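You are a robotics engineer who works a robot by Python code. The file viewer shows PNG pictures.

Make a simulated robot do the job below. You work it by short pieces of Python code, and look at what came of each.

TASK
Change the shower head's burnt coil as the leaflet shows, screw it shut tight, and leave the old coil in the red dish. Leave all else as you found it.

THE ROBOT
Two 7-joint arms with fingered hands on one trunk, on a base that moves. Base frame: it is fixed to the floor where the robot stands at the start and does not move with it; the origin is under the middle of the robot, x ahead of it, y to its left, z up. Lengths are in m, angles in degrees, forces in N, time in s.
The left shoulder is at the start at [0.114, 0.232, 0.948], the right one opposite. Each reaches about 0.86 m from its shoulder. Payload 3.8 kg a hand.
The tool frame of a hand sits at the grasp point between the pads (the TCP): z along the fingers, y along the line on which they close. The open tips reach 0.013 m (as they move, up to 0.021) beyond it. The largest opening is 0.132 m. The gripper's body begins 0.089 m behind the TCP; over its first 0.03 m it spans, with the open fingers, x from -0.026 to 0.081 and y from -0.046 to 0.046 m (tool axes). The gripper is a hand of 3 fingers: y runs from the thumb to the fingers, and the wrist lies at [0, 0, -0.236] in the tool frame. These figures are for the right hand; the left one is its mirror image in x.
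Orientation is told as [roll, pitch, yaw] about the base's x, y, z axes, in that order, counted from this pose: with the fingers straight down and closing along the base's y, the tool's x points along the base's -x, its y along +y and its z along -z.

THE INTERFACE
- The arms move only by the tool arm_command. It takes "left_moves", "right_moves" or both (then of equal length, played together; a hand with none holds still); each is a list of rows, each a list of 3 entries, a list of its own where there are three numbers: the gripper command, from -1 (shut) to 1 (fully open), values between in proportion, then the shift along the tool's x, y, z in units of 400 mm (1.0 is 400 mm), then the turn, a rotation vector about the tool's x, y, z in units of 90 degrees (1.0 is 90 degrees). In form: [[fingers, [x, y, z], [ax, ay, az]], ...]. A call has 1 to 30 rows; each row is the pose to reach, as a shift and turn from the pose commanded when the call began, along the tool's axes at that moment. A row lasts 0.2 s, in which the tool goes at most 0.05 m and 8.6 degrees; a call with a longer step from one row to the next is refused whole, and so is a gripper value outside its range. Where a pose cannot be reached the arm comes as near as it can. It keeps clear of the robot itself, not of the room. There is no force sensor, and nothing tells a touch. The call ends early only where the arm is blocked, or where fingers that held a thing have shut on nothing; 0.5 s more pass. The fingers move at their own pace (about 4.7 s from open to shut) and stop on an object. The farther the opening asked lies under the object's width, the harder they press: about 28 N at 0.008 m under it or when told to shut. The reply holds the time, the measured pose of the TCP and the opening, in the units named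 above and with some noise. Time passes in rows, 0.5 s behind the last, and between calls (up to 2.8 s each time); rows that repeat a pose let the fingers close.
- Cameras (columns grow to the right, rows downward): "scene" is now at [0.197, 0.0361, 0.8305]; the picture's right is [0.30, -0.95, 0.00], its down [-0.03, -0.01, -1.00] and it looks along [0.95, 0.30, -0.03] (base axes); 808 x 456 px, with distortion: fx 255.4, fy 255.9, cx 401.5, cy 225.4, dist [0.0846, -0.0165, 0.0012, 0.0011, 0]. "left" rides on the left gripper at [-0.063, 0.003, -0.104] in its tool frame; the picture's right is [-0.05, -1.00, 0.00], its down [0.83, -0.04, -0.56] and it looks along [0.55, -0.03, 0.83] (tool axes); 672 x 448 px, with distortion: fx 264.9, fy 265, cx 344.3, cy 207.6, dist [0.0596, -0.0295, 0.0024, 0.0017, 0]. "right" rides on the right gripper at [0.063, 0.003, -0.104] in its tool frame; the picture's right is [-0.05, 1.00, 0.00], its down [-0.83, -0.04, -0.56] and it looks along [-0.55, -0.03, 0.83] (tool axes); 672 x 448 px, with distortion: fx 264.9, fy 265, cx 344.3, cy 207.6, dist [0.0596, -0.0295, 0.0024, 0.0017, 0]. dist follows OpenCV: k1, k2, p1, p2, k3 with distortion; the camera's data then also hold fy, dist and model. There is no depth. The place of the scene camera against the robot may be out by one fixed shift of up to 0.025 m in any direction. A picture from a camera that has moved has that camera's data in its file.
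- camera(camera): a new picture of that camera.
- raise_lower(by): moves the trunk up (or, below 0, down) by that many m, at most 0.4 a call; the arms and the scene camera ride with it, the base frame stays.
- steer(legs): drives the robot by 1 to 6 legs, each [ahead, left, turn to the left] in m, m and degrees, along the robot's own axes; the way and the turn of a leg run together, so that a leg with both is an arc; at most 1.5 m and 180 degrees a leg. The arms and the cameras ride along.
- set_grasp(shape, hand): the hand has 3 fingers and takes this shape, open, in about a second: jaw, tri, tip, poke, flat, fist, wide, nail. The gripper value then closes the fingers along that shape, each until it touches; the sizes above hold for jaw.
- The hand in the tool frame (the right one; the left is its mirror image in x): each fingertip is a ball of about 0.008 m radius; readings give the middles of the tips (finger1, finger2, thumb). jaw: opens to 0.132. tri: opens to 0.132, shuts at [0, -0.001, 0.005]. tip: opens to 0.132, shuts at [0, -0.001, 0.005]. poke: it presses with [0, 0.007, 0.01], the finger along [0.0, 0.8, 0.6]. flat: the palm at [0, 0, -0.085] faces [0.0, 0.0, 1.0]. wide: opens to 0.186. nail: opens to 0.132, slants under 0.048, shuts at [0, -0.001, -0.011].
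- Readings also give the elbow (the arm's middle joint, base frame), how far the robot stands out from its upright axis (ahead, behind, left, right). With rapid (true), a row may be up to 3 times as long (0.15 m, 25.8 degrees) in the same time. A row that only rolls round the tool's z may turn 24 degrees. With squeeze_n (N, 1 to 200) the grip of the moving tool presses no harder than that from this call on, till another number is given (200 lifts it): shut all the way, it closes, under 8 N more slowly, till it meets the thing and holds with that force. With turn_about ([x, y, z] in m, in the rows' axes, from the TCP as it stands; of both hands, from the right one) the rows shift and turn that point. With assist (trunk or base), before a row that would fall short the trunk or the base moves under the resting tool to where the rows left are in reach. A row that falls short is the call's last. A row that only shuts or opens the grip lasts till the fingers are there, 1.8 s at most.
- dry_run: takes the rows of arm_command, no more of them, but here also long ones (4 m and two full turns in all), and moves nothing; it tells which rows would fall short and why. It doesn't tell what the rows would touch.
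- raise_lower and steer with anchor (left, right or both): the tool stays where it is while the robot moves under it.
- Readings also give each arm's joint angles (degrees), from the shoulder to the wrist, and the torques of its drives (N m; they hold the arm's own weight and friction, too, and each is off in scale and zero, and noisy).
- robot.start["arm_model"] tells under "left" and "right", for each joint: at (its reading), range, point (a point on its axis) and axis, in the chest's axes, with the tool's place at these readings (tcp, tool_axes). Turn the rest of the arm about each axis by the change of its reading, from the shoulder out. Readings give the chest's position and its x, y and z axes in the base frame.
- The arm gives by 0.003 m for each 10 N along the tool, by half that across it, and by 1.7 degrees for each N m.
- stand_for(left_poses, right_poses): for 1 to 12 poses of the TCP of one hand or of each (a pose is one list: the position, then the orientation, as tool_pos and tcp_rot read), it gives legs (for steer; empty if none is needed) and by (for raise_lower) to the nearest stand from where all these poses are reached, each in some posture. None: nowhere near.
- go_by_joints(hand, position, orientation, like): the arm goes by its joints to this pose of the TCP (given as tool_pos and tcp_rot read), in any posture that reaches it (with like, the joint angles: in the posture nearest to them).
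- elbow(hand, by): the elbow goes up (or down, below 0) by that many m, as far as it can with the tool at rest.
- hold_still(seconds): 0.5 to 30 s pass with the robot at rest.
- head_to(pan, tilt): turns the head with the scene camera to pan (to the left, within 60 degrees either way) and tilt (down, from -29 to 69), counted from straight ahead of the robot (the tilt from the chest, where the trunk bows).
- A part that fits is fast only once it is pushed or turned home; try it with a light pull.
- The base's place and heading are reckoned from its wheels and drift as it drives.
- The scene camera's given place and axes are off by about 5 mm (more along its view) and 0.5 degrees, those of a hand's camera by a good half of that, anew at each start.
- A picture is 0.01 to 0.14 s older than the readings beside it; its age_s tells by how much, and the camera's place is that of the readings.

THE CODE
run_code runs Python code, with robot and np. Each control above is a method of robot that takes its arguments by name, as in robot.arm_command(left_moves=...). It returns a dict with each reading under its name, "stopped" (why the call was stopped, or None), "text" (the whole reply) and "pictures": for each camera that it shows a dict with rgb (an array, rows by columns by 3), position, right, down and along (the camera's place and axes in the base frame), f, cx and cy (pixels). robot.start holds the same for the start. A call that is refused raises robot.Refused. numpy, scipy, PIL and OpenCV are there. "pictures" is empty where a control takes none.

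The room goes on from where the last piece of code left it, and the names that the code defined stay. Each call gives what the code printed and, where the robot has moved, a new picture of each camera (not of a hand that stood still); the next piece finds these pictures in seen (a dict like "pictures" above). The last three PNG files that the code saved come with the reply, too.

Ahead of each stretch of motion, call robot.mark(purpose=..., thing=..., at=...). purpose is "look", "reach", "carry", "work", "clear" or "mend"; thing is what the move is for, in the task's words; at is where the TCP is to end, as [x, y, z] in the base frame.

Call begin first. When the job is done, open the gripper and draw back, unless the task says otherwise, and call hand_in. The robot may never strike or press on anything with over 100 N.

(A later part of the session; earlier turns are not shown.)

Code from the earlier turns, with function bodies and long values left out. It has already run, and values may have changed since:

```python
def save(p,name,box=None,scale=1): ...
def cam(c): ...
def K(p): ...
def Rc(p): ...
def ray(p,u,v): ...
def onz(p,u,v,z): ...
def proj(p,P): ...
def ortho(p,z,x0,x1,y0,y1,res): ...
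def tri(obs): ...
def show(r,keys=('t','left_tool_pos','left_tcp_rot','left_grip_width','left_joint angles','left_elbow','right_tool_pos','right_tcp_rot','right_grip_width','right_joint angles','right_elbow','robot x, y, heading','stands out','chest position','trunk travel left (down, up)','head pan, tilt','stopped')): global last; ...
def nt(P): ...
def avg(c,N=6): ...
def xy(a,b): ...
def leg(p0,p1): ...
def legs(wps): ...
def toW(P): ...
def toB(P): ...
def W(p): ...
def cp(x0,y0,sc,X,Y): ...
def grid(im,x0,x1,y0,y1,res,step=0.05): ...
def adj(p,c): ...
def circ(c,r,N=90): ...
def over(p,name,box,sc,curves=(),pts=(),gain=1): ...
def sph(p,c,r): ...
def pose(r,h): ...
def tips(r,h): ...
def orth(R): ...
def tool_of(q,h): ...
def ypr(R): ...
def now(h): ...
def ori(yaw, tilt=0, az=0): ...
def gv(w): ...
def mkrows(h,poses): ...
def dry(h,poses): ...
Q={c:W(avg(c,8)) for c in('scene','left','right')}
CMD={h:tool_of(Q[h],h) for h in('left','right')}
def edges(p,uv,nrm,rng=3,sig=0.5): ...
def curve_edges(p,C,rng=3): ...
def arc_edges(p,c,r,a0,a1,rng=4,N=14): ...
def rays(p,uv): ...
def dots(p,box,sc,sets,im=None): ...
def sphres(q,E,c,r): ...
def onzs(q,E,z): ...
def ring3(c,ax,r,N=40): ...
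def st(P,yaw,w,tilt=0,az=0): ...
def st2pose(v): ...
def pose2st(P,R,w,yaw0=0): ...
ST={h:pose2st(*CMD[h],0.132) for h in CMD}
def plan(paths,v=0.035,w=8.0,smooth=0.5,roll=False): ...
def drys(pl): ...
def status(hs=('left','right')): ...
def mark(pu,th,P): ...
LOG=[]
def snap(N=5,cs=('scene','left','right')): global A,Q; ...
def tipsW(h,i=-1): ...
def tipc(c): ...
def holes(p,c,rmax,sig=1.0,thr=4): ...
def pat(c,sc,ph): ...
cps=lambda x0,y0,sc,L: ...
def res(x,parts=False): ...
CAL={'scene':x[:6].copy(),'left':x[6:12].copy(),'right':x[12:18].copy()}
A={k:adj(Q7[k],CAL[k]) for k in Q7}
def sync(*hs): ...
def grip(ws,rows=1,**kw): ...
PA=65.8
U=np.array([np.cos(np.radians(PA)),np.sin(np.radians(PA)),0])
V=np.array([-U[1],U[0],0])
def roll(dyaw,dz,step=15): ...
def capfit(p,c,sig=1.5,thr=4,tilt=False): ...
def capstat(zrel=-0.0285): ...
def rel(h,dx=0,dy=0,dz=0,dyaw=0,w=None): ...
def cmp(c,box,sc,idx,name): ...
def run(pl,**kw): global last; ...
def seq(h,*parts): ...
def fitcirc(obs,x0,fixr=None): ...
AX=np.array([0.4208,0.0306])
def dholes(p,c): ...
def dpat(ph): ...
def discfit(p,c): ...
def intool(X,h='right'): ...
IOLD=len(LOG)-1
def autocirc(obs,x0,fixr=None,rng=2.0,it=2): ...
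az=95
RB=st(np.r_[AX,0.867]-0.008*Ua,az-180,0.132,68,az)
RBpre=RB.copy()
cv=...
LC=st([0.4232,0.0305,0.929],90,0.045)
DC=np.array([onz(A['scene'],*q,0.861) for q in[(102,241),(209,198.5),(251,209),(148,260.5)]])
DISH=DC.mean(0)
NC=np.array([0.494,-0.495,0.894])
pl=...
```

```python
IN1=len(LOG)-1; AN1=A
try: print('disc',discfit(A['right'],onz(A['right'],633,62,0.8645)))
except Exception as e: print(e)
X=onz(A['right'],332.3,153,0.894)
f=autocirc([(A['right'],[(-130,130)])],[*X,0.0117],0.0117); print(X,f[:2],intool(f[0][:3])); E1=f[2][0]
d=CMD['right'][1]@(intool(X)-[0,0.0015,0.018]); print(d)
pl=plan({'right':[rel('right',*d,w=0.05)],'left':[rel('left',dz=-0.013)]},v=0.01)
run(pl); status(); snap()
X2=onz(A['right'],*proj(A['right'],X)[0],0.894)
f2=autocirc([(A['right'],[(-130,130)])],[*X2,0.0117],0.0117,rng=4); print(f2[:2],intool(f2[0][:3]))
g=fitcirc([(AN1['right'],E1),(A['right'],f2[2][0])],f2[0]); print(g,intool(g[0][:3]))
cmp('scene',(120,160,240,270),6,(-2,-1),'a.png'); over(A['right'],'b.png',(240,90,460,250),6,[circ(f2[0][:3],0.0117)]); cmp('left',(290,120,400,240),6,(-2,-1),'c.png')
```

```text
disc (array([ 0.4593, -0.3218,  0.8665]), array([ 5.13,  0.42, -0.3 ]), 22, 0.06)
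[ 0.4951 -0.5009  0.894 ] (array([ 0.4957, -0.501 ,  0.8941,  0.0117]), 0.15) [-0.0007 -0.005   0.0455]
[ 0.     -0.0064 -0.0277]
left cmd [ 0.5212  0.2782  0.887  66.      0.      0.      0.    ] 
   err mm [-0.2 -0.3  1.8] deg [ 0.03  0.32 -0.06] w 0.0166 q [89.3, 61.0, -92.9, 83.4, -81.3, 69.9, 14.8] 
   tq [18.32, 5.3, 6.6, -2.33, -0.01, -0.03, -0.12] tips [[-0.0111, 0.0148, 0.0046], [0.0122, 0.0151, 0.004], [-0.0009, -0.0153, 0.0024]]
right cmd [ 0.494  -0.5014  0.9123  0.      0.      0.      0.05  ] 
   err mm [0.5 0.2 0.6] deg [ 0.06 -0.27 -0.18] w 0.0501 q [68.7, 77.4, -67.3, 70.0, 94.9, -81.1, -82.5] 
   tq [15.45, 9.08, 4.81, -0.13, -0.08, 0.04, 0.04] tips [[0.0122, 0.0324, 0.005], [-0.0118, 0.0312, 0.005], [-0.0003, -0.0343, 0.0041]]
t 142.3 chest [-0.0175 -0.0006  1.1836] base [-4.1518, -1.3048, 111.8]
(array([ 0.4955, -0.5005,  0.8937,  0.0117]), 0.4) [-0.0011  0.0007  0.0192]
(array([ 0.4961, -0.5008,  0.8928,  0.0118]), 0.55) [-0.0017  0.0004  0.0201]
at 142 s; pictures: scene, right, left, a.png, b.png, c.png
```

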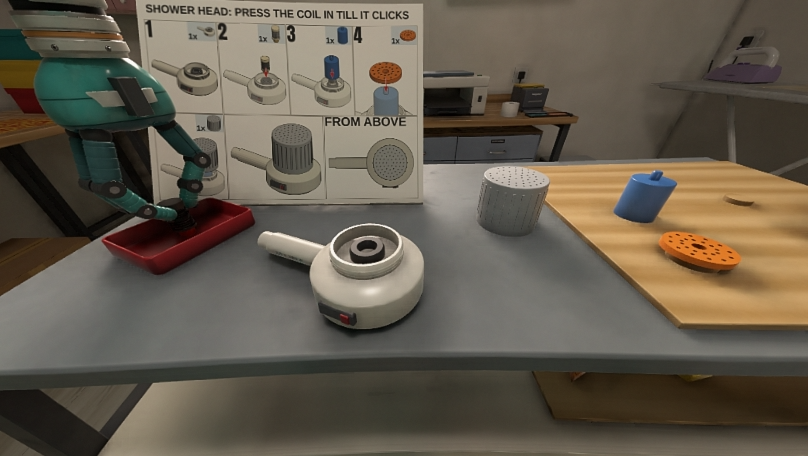

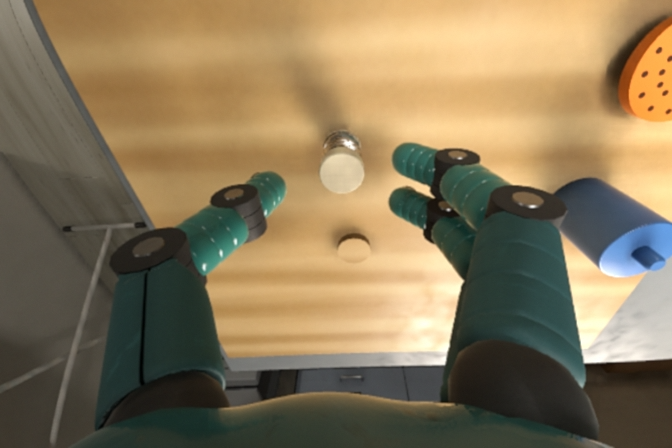

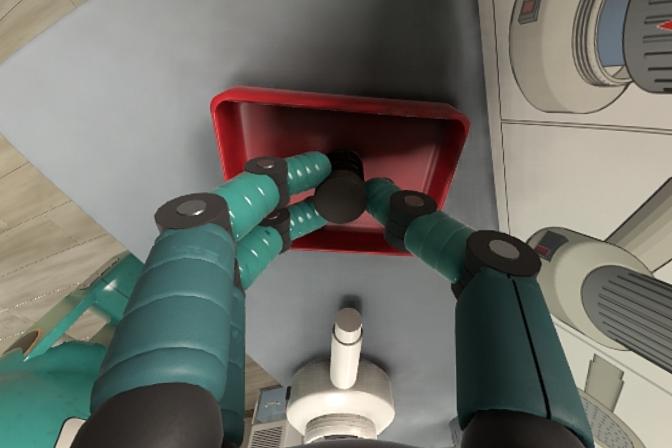

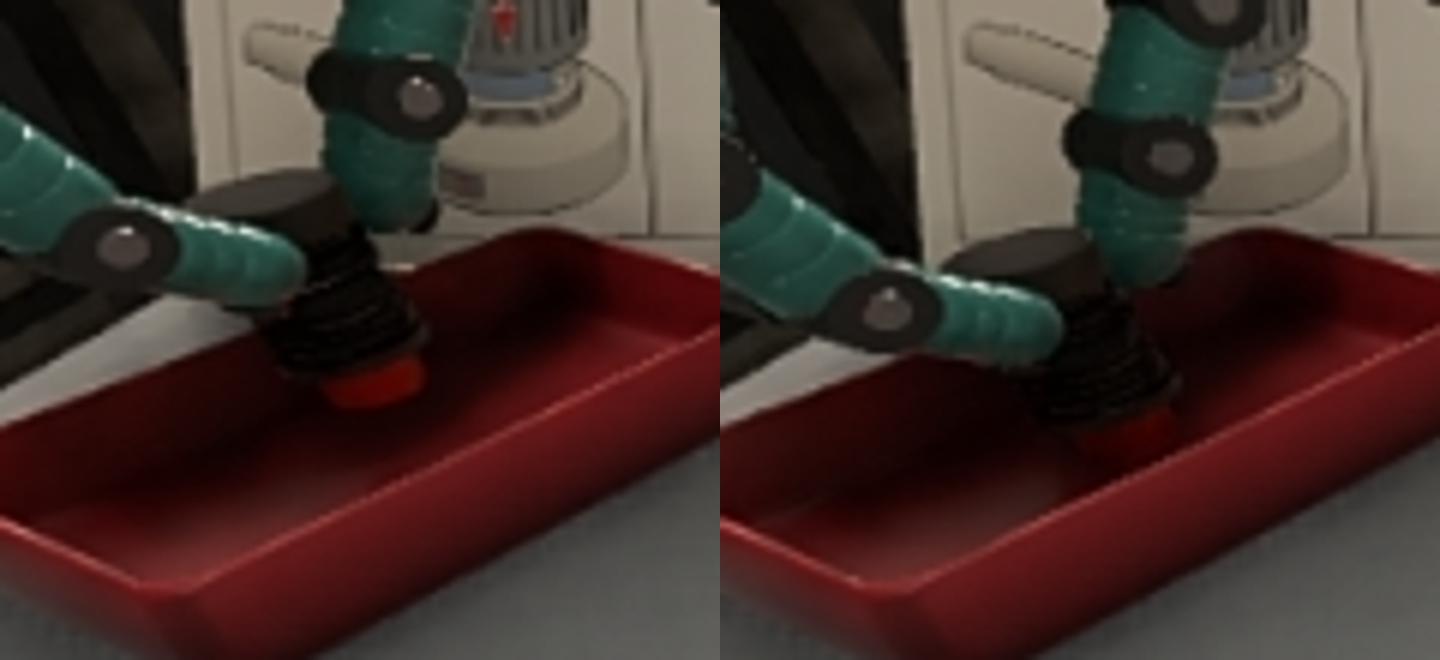

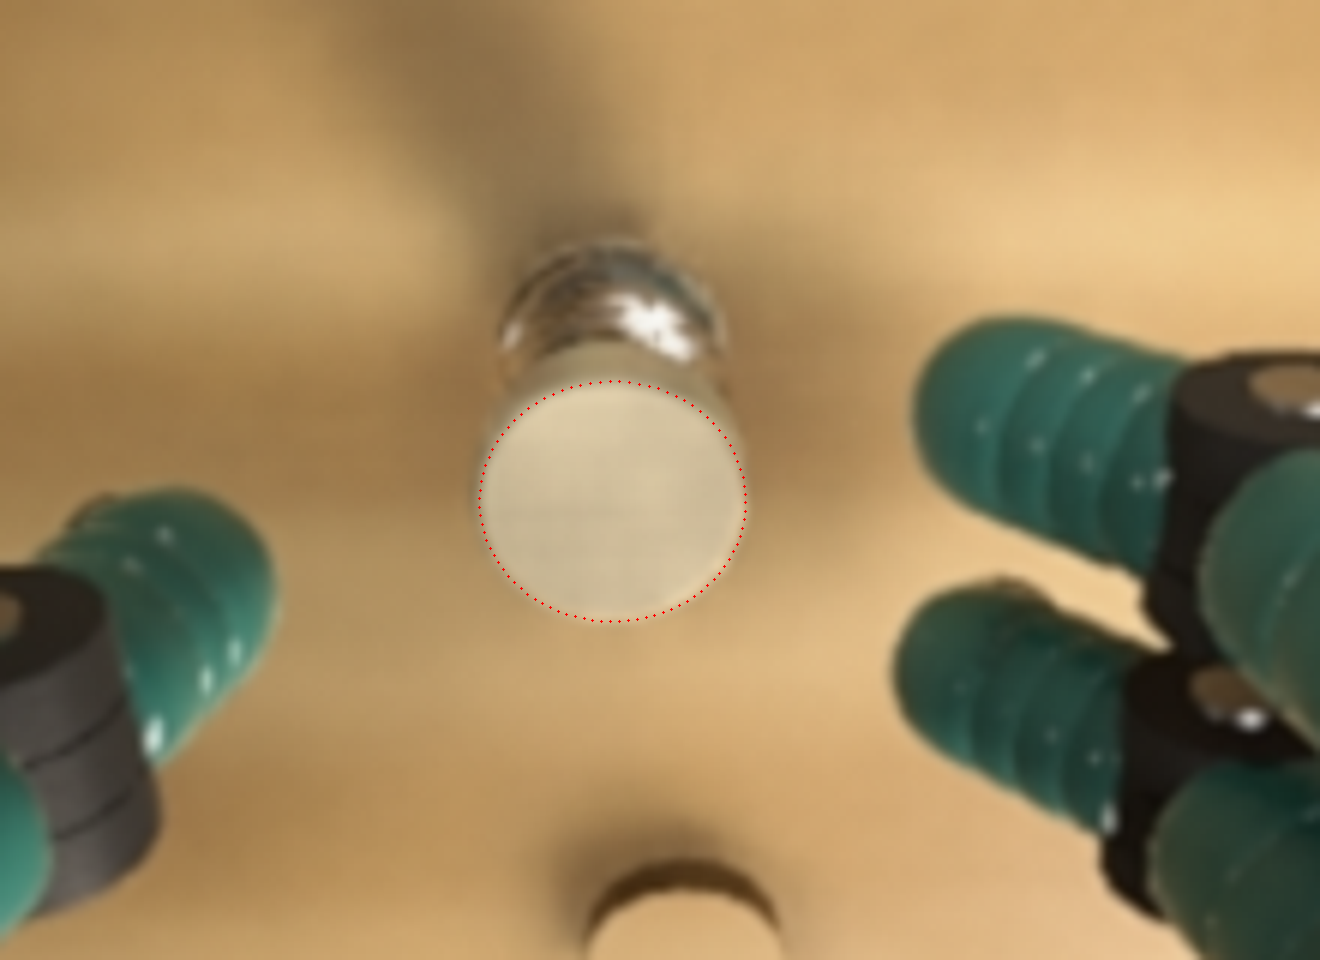

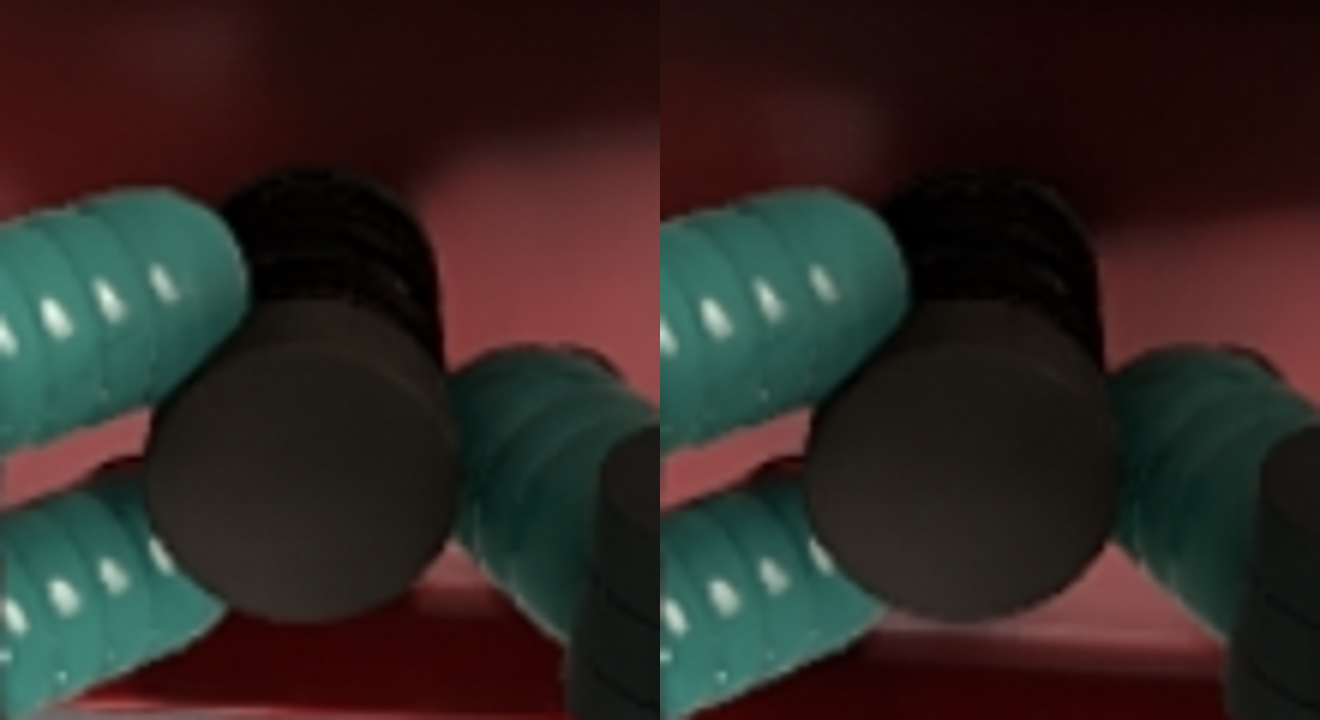

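```python
d=CMD['right'][1]@(np.array([-0.0011,0.0006,0.0192])-[-0.0002,0.0015,-0.005]); print(d)
run(plan({'right':[rel('right',*d,w=0.042)],'left':[rel('left',dz=-0.0025)]},v=0.01)); status(); snap()
mark('reach','new coil',ST['right'])
grip({'right':0},2,squeeze_n=7); snap(); grip({'right':0},1,squeeze_n=200); status(('right',)); snap()
cmp('right',(290,120,400,240),5,(-3,-2,-1),'a.png'); cmp('left',(290,120,400,240),6,(-4,-1),'c.png')
```

```text
[ 0.0009 -0.0009 -0.0242]
left cmd [ 0.5212  0.2782  0.8845 66.      0.      0.      0.    ] 
   err mm [ 0.2 -0.7  2.6] deg [ 0.02  0.38 -0.12] w 0.0174 q [89.2, 60.9, -92.9, 83.2, -81.4, 69.8, 14.7] 
   tq [15.64, 5.11, 5.69, -2.9, 0.0, -0.14, -0.18] tips [[-0.0111, 0.0148, 0.0046], [0.0122, 0.0151, 0.004], [-0.0002, -0.0148, 0.0031]]
right cmd [ 0.4949 -0.5023  0.8881  0.      0.      0.      0.042 ] 
   err mm [-0.2 -0.1 -0.5] deg [ 0.1  -0.38 -0.21] w 0.0428 q [66.7, 75.7, -67.5, 68.5, 94.2, -78.7, -83.1] 
   tq [15.69, 10.05, 4.78, 0.45, -0.06, 0.05, 0.08] tips [[0.0119, 0.0294, 0.0048], [-0.0115, 0.0293, 0.0055], [0.0004, -0.03, 0.0038]]
t 143.7 chest [-0.0177 -0.0007  1.1836] base [-4.1518, -1.3048, 111.8]
right cmd [ 0.4949 -0.5023  0.8881  0.      0.      0.      0.    ] 
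   err mm [-0.3 -0.1 -0.2] deg [ 0.08 -0.37 -0.2 ] w 0.0154 q [66.7, 75.8, -67.4, 68.5, 94.2, -78.7, -83.0] 
   tq [16.33, 9.83, 4.77, 0.06, -0.05, -0.02, 0.03] tips [[0.0119, 0.0145, 0.0053], [-0.0119, 0.014, 0.0052], [-0.0002, -0.0159, 0.0028]]
t 146.2 chest [-0.0177 -0.0007  1.1836] base [-4.1518, -1.3048, 111.8]
at 146 s; pictures: scene, right, a.png, c.png
```

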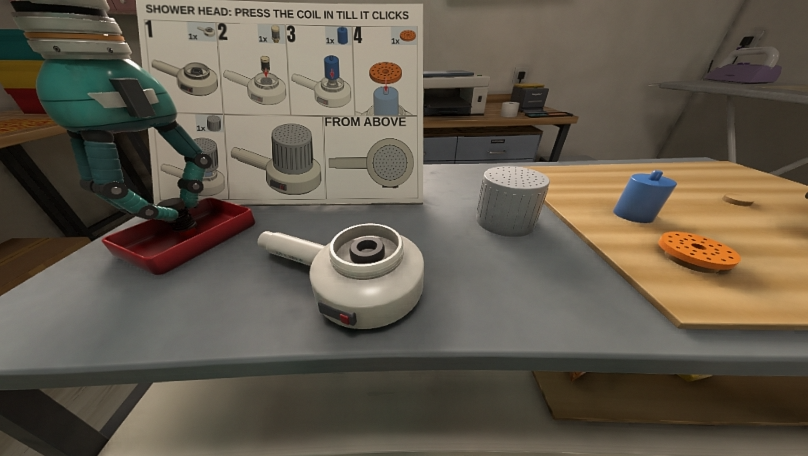

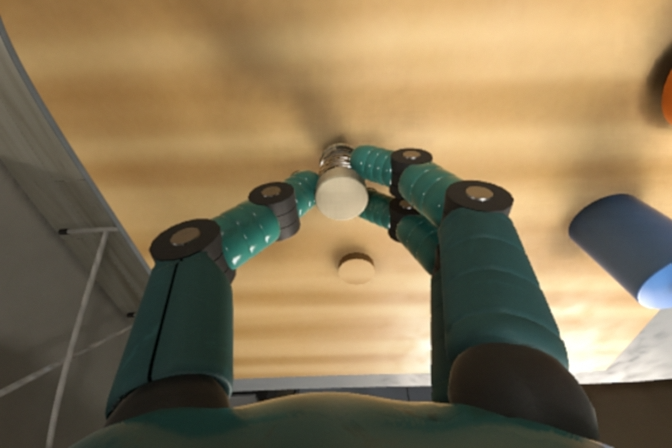

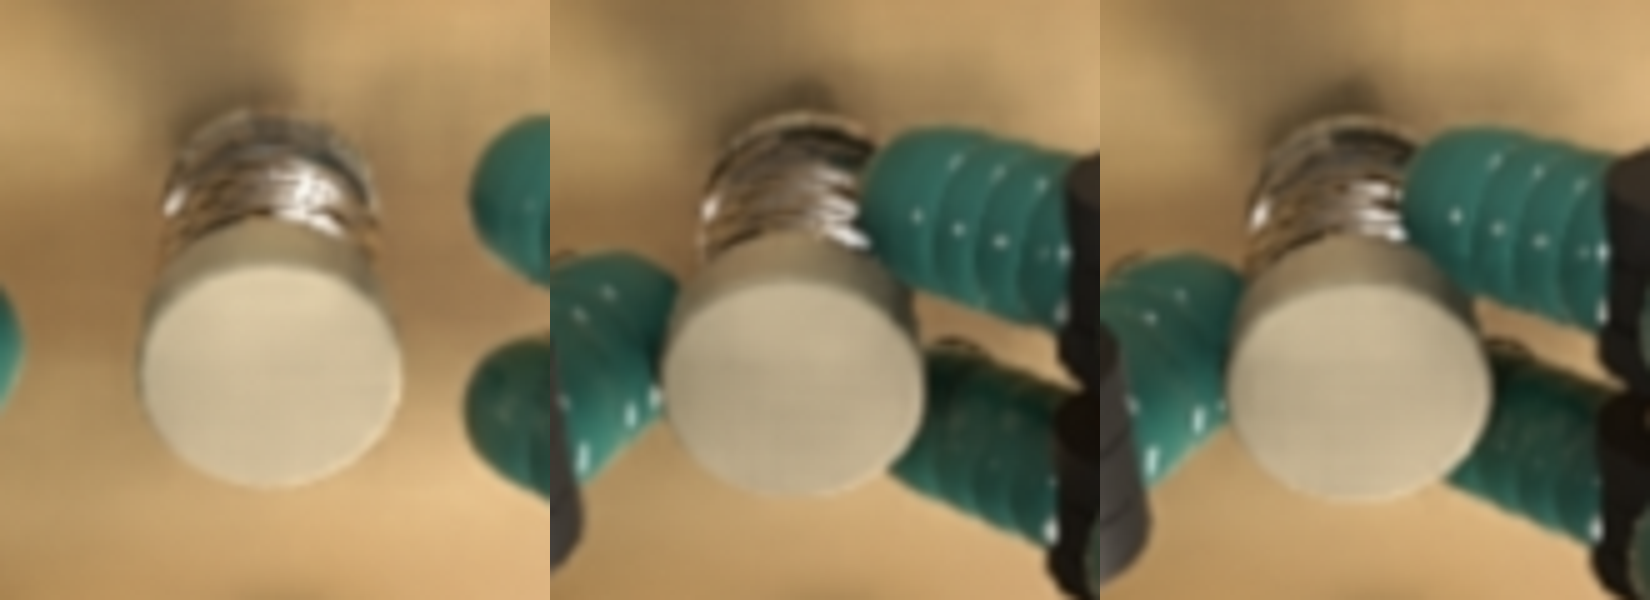

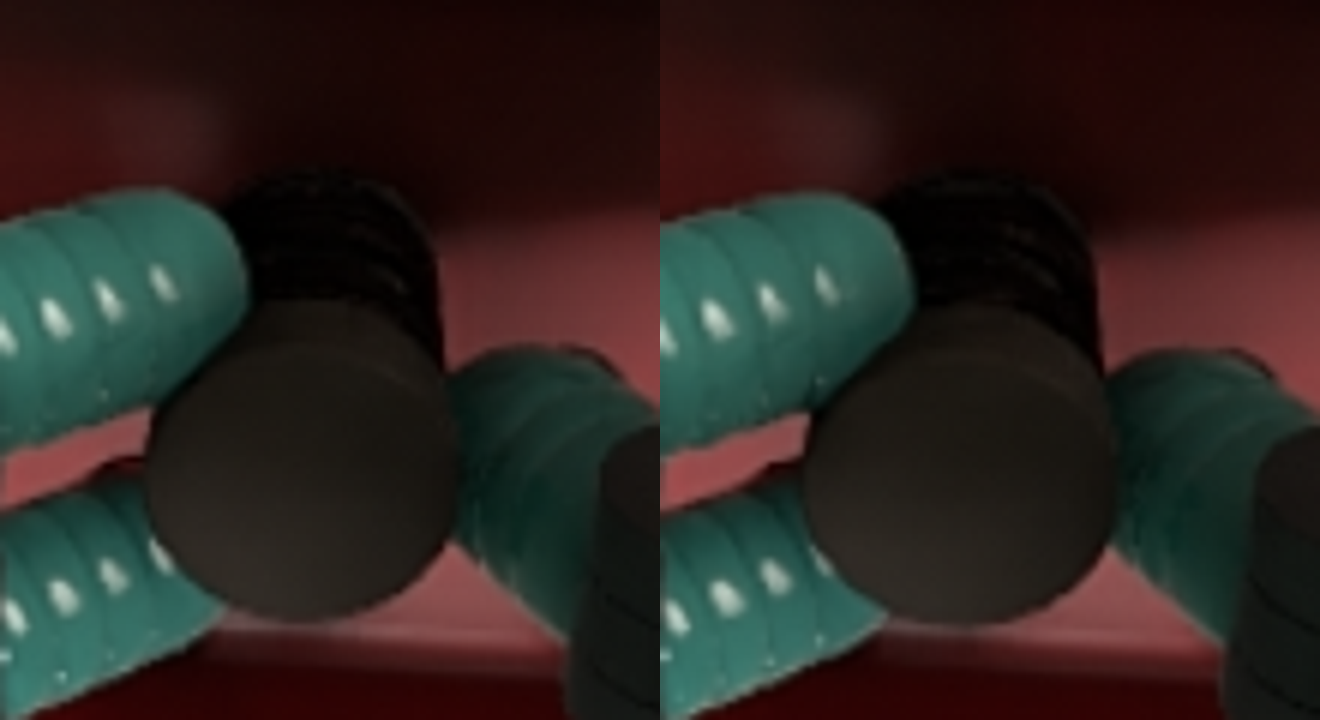

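```python
mark('clear','old coil',rel('left',dz=0.05))
run({'left':np.array([rel('left',dz=0.0012),rel('left',dz=0.0012,w=0.048)])}); print(last['left_grip_width'])
save(cam('left'),'c.png',(200,70,480,270),4)
mark('carry','new coil',[*AX,0.928])
Lg=st(np.r_[AX,0.8655]+0.103*U+0.001*V,PA,0.045,20,PA+180); Lpre=Lg.copy(); Lpre[:3]-=0.03*st2pose(Lg)[1][:,2]
pl=plan({'right':[rel('right',dz=0.06),st([0.45,-0.25,0.985],0,0),st([0.42,0.0,0.98],0,0),st([0.4198,0.029,0.96],0,0)],
'left':[rel('left',dz=0.045),st([0.495,0.21,0.94],66,0.048,8,246),st([0.47,0.145,0.92],66,0.048,18,246),Lpre]})
print(drys(pl).split('\n')[0])
if drys(pl).startswith('every') and last['left_grip_width']>0.04:
    run(pl); status(); snap()
    cv=[circ([*AX,0.8998],0.030),circ([*AX,0.896],0.009),ring3(np.r_[AX,0.8628]+0.14*U,U,0.0105),ring3(np.r_[AX,0.8628]+0.056*U,U,0.013)]
    over(A['scene'],'a.png',(240,130,440,300),6,cv); over(A['left'],'b.png',(220,70,460,448),3,cv+tipc('left'))
```

```text
0.0477
every row is in reach
left cmd [  0.4663   0.1343   0.8937  65.8     -8.1985 -18.2424   0.045 ] 
   err mm [-0.8  0.   0.8] deg [0.21 0.43 0.1 ] w 0.0451 q [86.1, 55.6, -86.6, 89.6, -68.4, 65.0, 20.3] 
   tq [18.87, 5.22, 7.1, -1.52, 0.19, -0.25, -0.04] tips [[-0.0124, 0.0305, 0.0047], [0.0122, 0.0314, 0.0055], [0.0005, -0.0321, 0.0046]]
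right cmd [0.4198 0.029  0.96   0.     0.     0.     0.    ] 
   err mm [0.8 0.5 0.1] deg [ 0.02 -0.09 -0.26] w 0.0155 q [92.9, 27.9, -72.0, 90.8, 89.1, -90.7, -8.6] 
   tq [19.09, 5.12, 5.51, 1.28, -0.13, 0.1, 0.04] tips [[0.0119, 0.014, 0.0056], [-0.0119, 0.014, 0.0052], [-0.0002, -0.0159, 0.0028]]
t 152.2 chest [-0.0183 -0.0025  1.1831] base [-4.1517, -1.3048, 111.8]
at 152 s; pictures: scene, right, left, c.png, a.png, b.png
```

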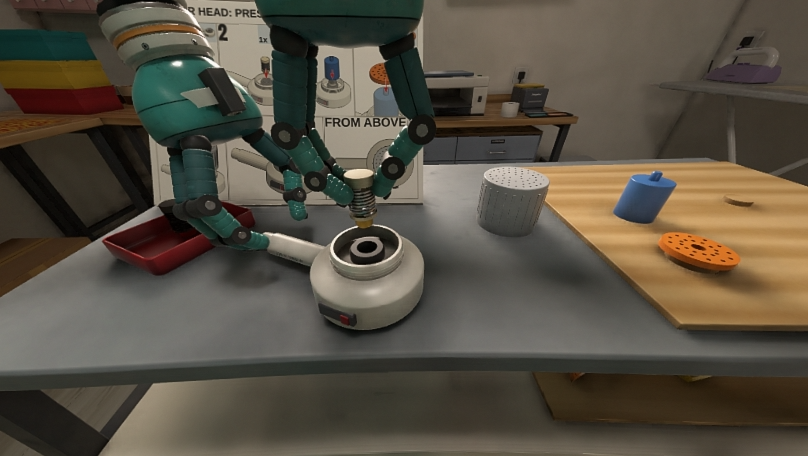

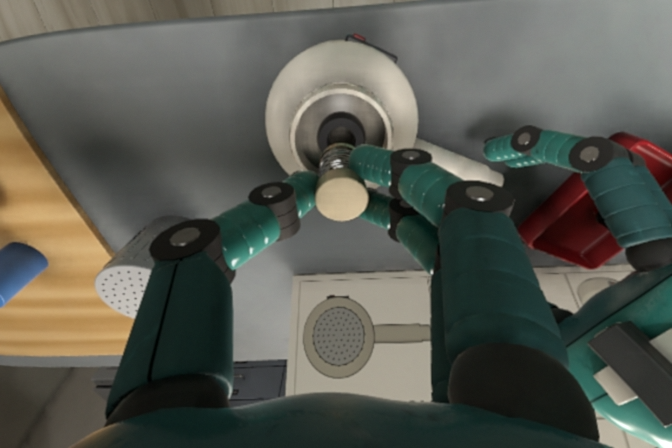

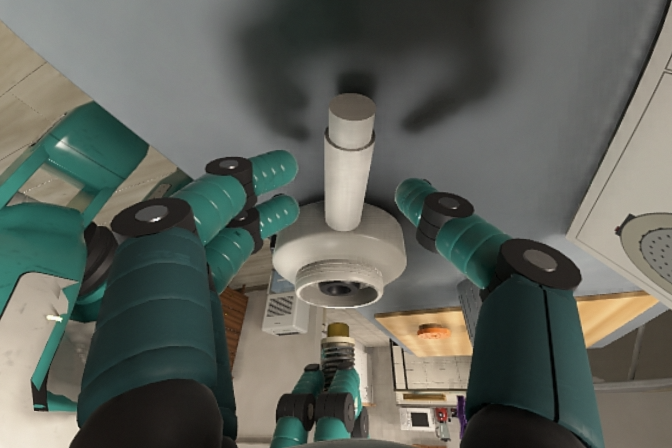

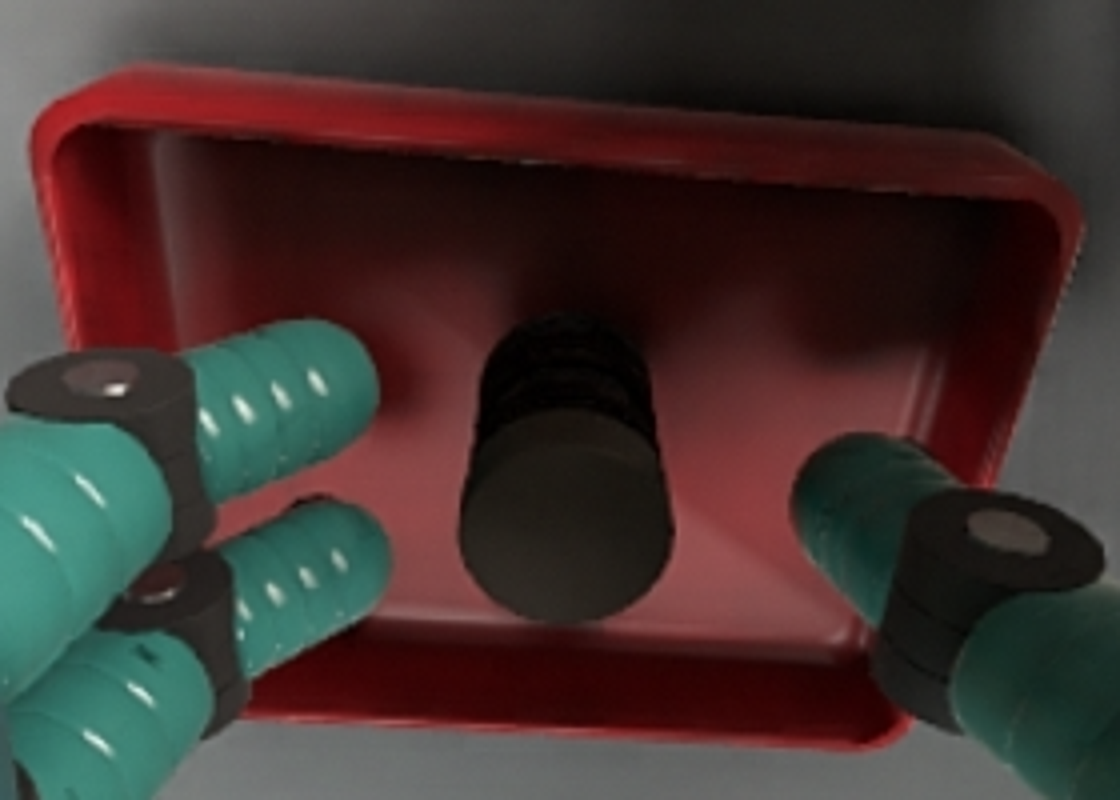

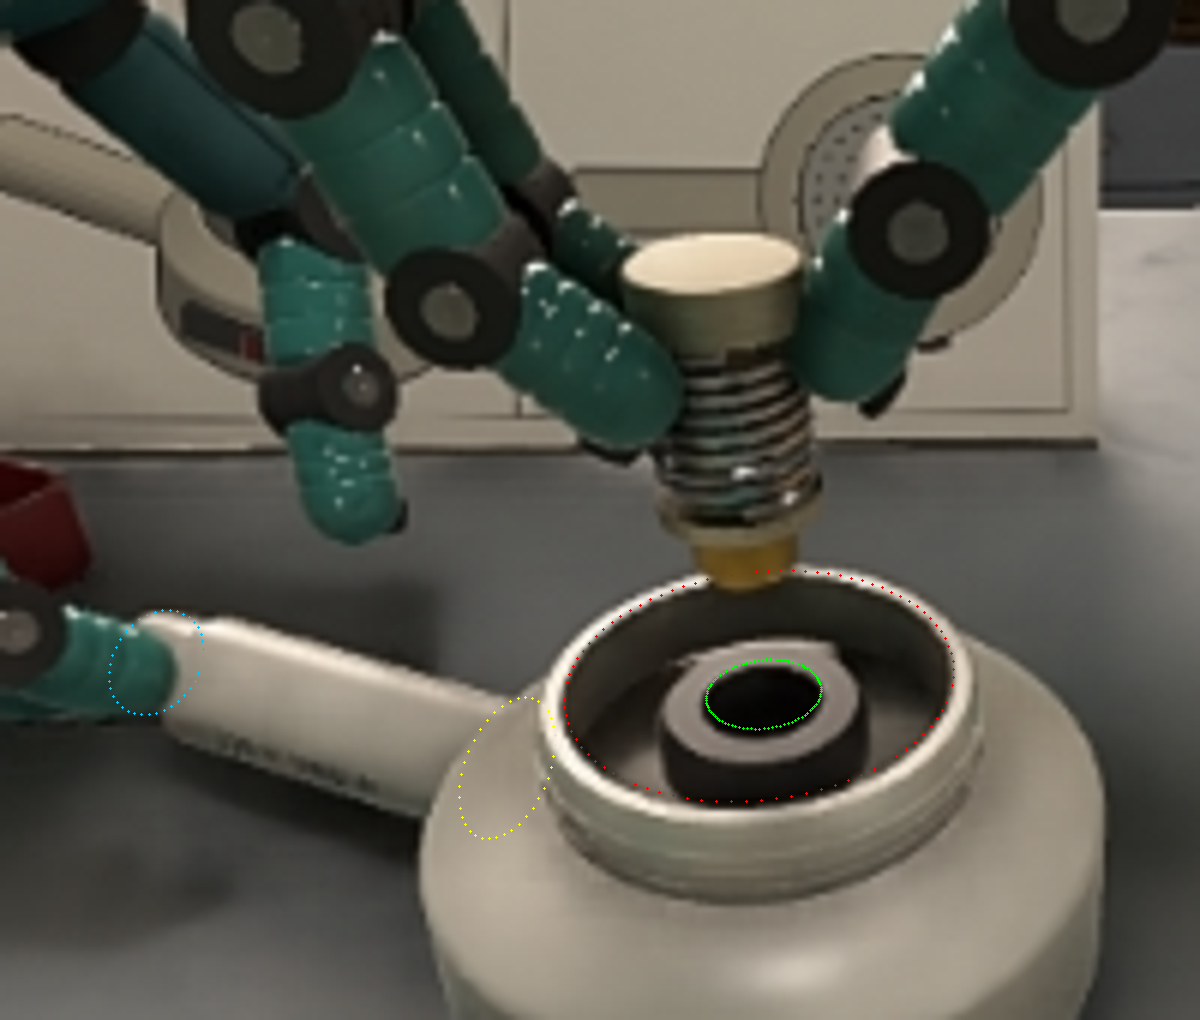

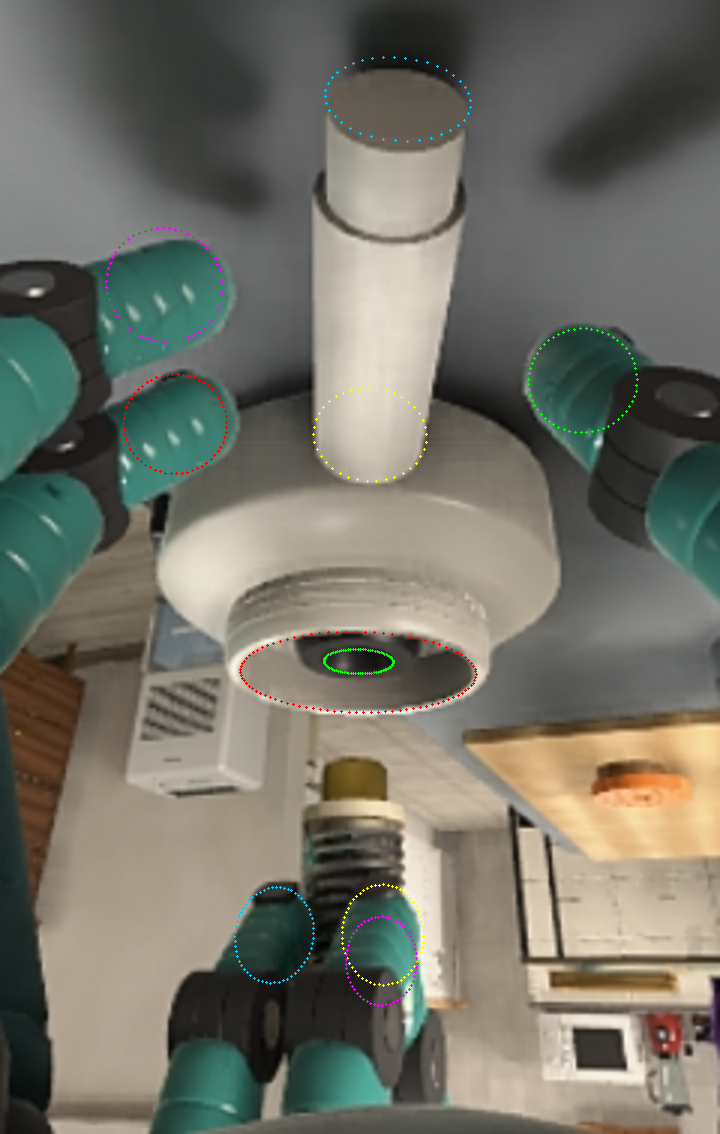

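```python
run(plan({'left':[Lg],'right':[rel('right',dz=-0.015)]},v=0.012)); grip({'left':0},2); status(); snap(8)
sk=autocirc([(A['scene'],[(100,280)])],[*AX,0.8955,0.009],0.009); print('socket',sk[:2])
cv=[circ([*AX,0.8998],0.030),circ([*AX,0.8955],0.009),circ([*AX,0.903],0.008)]
over(A['scene'],'a.png',(320,175,415,285),10,cv); over(A['left'],'b.png',(280,300,400,448),8,cv); over(A['right'],'c.png',(280,80,400,230),8,cv,gain=1.6);
```

```text
left cmd [  0.4621   0.125    0.8655  65.8     -8.1985 -18.2424   0.    ] 
   err mm [ 0.6 -0.4  0.7] deg [0.21 0.29 0.16] w 0.0199 q [84.6, 53.2, -88.6, 88.7, -69.8, 61.8, 20.7] 
   tq [18.59, 4.73, 7.54, -2.05, 0.26, -0.16, -0.17] tips [[-0.0123, 0.0173, 0.0055], [0.011, 0.0174, 0.0051], [0.0004, -0.0168, 0.0048]]
right cmd [0.4198 0.029  0.945  0.     0.     0.     0.    ] 
   err mm [0.3 0.1 0.1] deg [ 0.02 -0.1  -0.21] w 0.0155 q [91.5, 27.5, -72.9, 90.6, 87.7, -89.5, -8.7] 
   tq [20.02, 4.59, 5.36, 1.04, -0.04, 0.02, 0.04] tips [[0.0119, 0.014, 0.0056], [-0.0119, 0.014, 0.0052], [-0.0002, -0.0159, 0.0028]]
t 155.4 chest [-0.0186 -0.0025  1.1833] base [-4.1518, -1.3048, 111.8]
socket (array([0.4105, 0.0295, 0.9021, 0.009 ]), 0.08)
at 155 s; pictures: scene, right, left, a.png, b.png, c.png
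```

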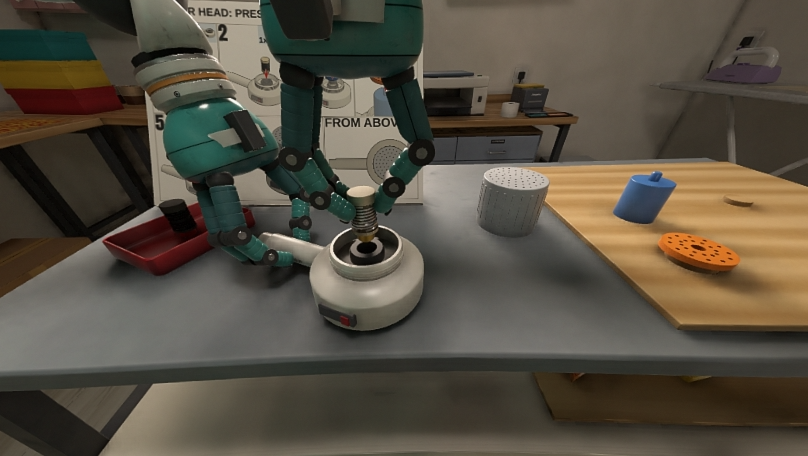

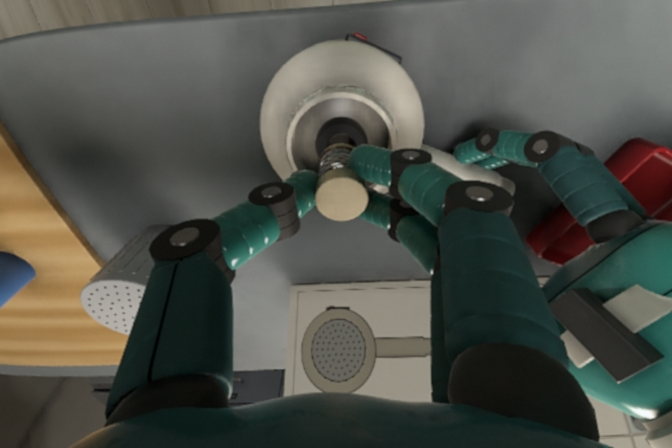

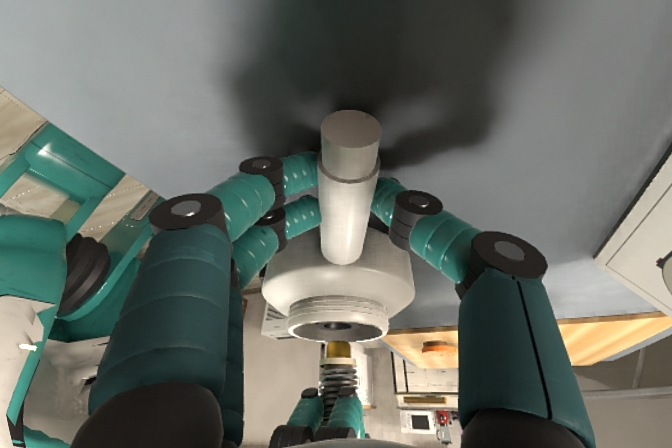

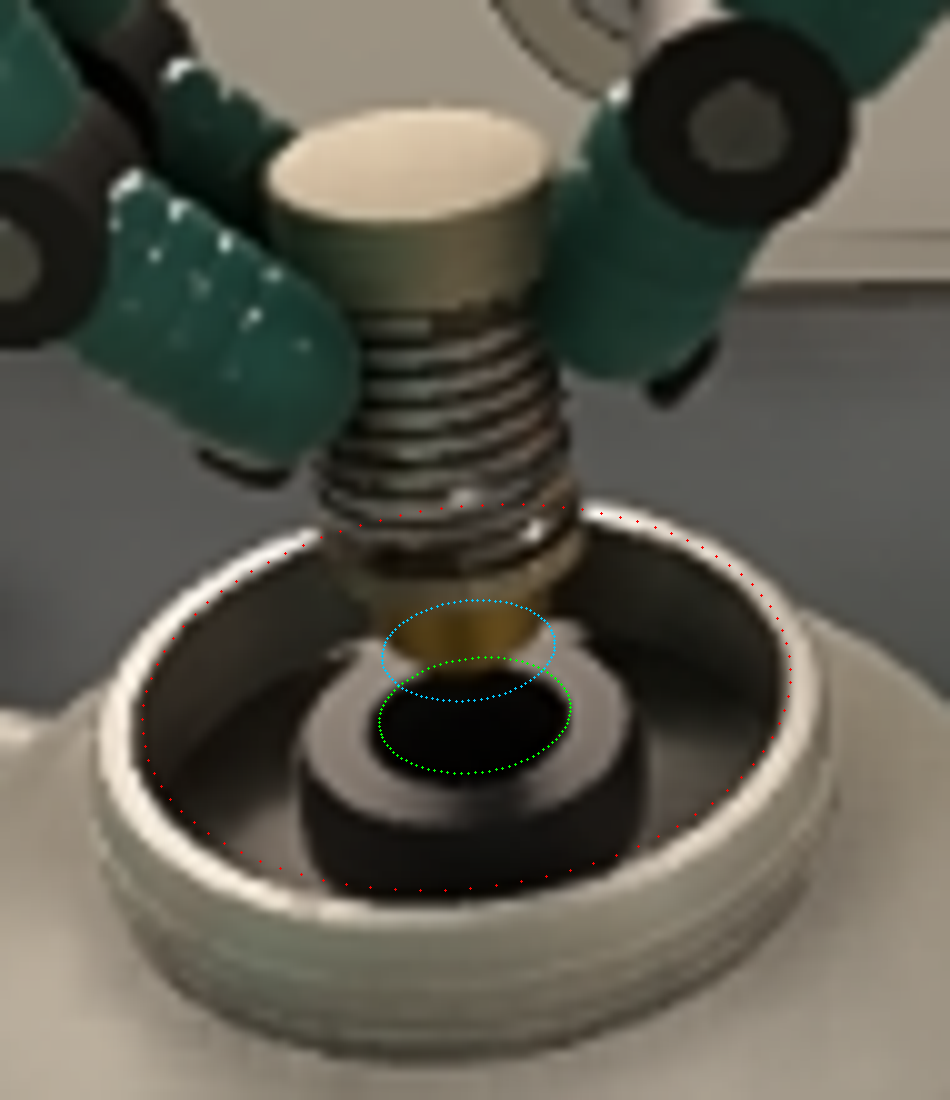

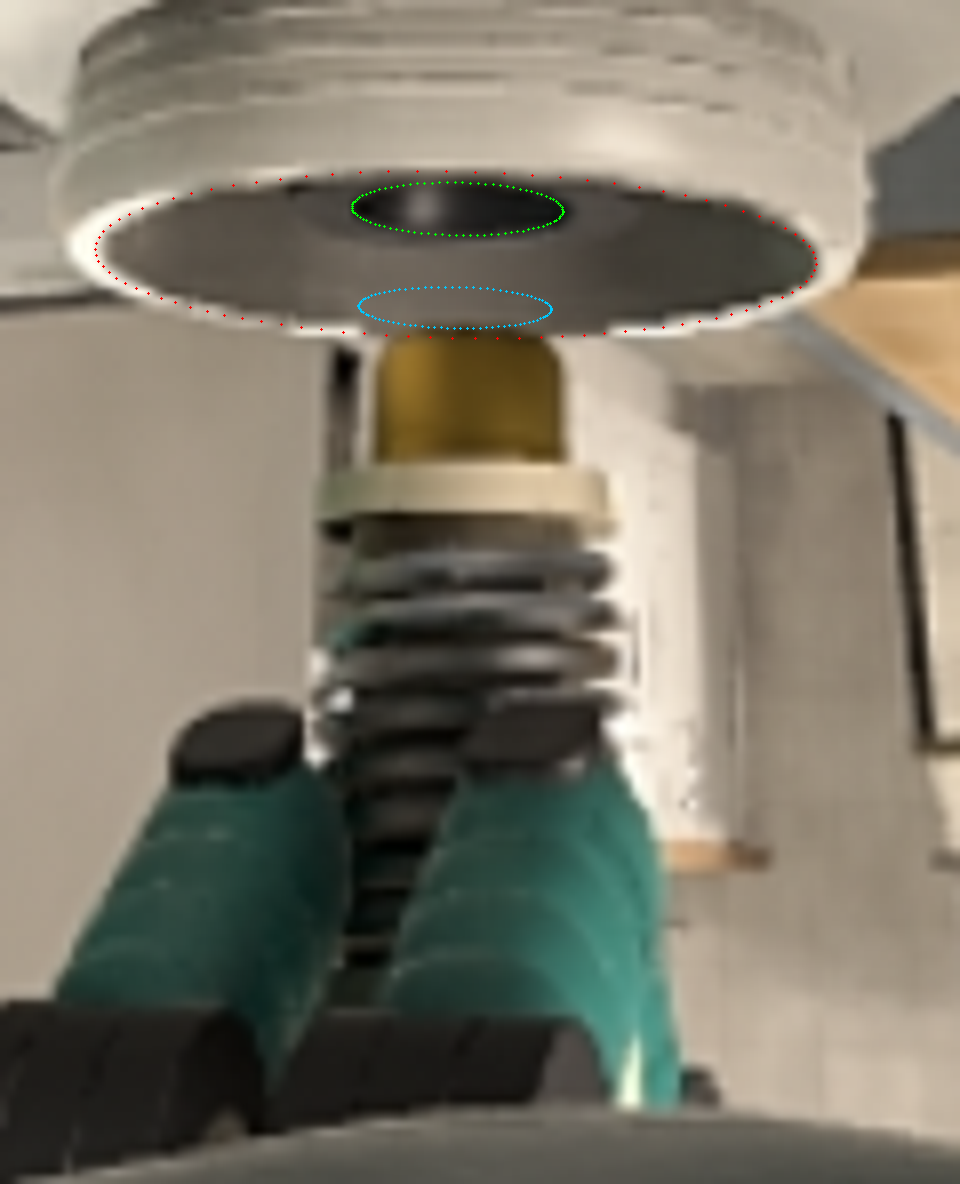

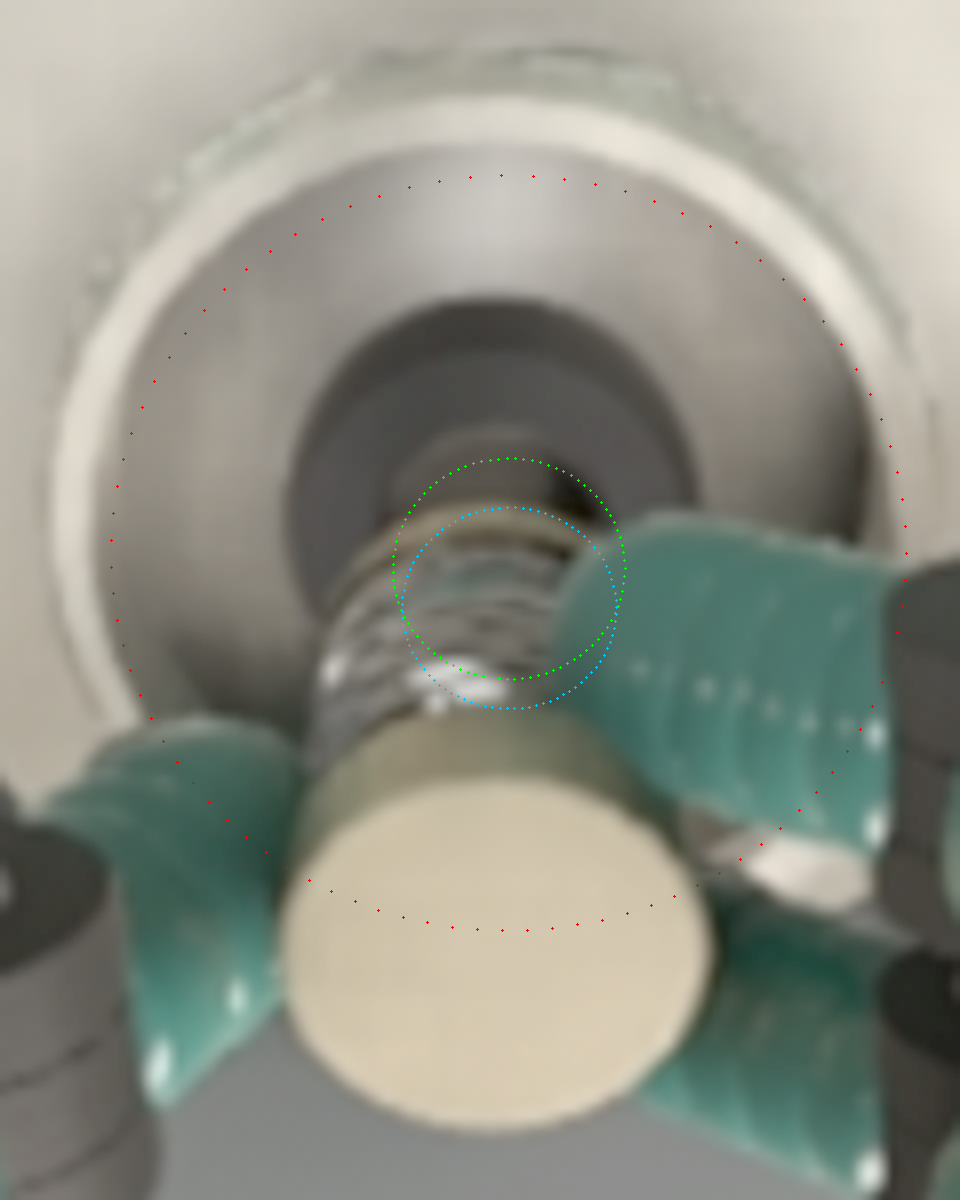

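```python
sc_=lambda X,Y:cp(320,175,10,X,Y); lc_=lambda X,Y:cp(280,300,8,X,Y)
SK,e=tri([(A['scene'],*sc_(470,727)),(A['left'],*lc_(459,209))]); print('socket',SK,e)
FL,e=tri([(A['scene'],*sc_(453,537)),(A['left'],*lc_(466,500))]); print('flange',FL,FL-SK,e)
PB,e=tri([(A['scene'],*sc_(461,628)),(A['left'],*lc_(471,345))]); print('pin end',PB,PB-SK,e)
nr=autocirc([(A['right'],[(95,290)])],[0.4185,0.0295,0.8998,0.03],0.03,rng=3); print('neck by right',nr[:2])
tp=autocirc([(A['right'],[(0,360)])],[*onz(A['right'],*cp(280,80,8,495,962),0.9515),0.0117],0.0117); print('top by right',tp[:2],tp[0][:3]-nr[0][:3],intool(tp[0][:3]))
for z in(0.951,0.952,0.953): print(z,onz(A['scene'],*sc_(408,163),z)-SK)
Ao={k:adj(LOG[IOLD][0][k],CAL[k]) for k in('scene','left')}
print('old top',tri([(Ao['scene'],*cp(320,195,10,441,172)),(Ao['left'],*cp(280,300,8,466,763))]))
```

```text
socket [0.4205 0.0308 0.8949] [array([ 0.3, -0.7]), array([-0.7, -0.8])]
flange [0.4217 0.0308 0.9159] [ 0.0012 -0.      0.021 ] [array([ 0.3, -0.9]), array([-0.8, -1.2])]
pin end [0.422  0.031  0.9053] [0.0015 0.0002 0.0104] [array([ 0.3, -0.7]), array([-0.7, -0.9])]
neck by right (array([0.4185, 0.0294, 0.9002, 0.03  ]), 0.15)
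top by right (array([0.4211, 0.0296, 0.9514, 0.0117]), 0.31) [0.0025 0.0001 0.0512] [-0.0009  0.0005 -0.0063]
0.951 [0.0036 0.0012 0.0561]
0.952 [0.0014 0.0008 0.0571]
0.953 [-0.0007  0.0004  0.0581]
old top (array([0.4214, 0.0304, 0.9324]), [array([ 0.2, -0.8]), array([-0.6, -1.2])])
at 155 s; pictures: none, as the robot has not moved
```

```python
mark('work','new coil',[*AX,0.926])
run({'right':np.array([rel('right',-0.0014,-0.0002,z) for z in(-0.003,-0.007,-0.010,-0.013,-0.016,-0.019)])}); status(); snap()
cmp('scene',(320,185,415,285),8,(IOLD,-1),'a.png'); cmp('left',(280,300,400,420),7,(IOLD,-1),'b.png')
def coiltop():
    P,R=tool_of(Q['right'],'right'); tp=autocirc([(A['right'],[(0,360)])],[*(P+R@[-0.0009,0.0005,-0.0063]),0.0117],0.0117,rng=3); print('coil top',tp[:2],intool(tp[0][:3]))
coiltop()
```

```text
left cmd [  0.4621   0.125    0.8655  65.8     -8.1985 -18.2424   0.    ] 
   err mm [ 0.6 -0.4  0.6] deg [0.19 0.27 0.16] w 0.0199 q [84.6, 53.1, -88.6, 88.7, -69.8, 61.8, 20.6] 
   tq [18.95, 4.95, 7.27, -1.78, 0.21, -0.31, -0.14] tips [[-0.0123, 0.0173, 0.0055], [0.011, 0.0174, 0.0051], [0.0004, -0.0168, 0.0048]]
right cmd [0.4184 0.0288 0.926  0.     0.     0.     0.    ] 
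   err mm [0.  0.9 0.8] deg [ 0.11 -0.14 -0.16] w 0.0156 q [89.8, 26.9, -74.0, 90.8, 85.9, -88.1, -8.4] 
   tq [18.57, 3.64, 5.02, 2.04, 0.17, 0.05, 0.05] tips [[0.0119, 0.014, 0.0056], [-0.0119, 0.014, 0.0052], [-0.0002, -0.0159, 0.0028]]
t 157.0 chest [-0.0185 -0.0024  1.1834] base [-4.1518, -1.3048, 111.8]
coil top (array([0.4183, 0.0303, 0.9349, 0.0117]), 0.68) [ 0.0001  0.0006 -0.0081]
at 157 s; pictures: scene, right, a.png, b.png
```

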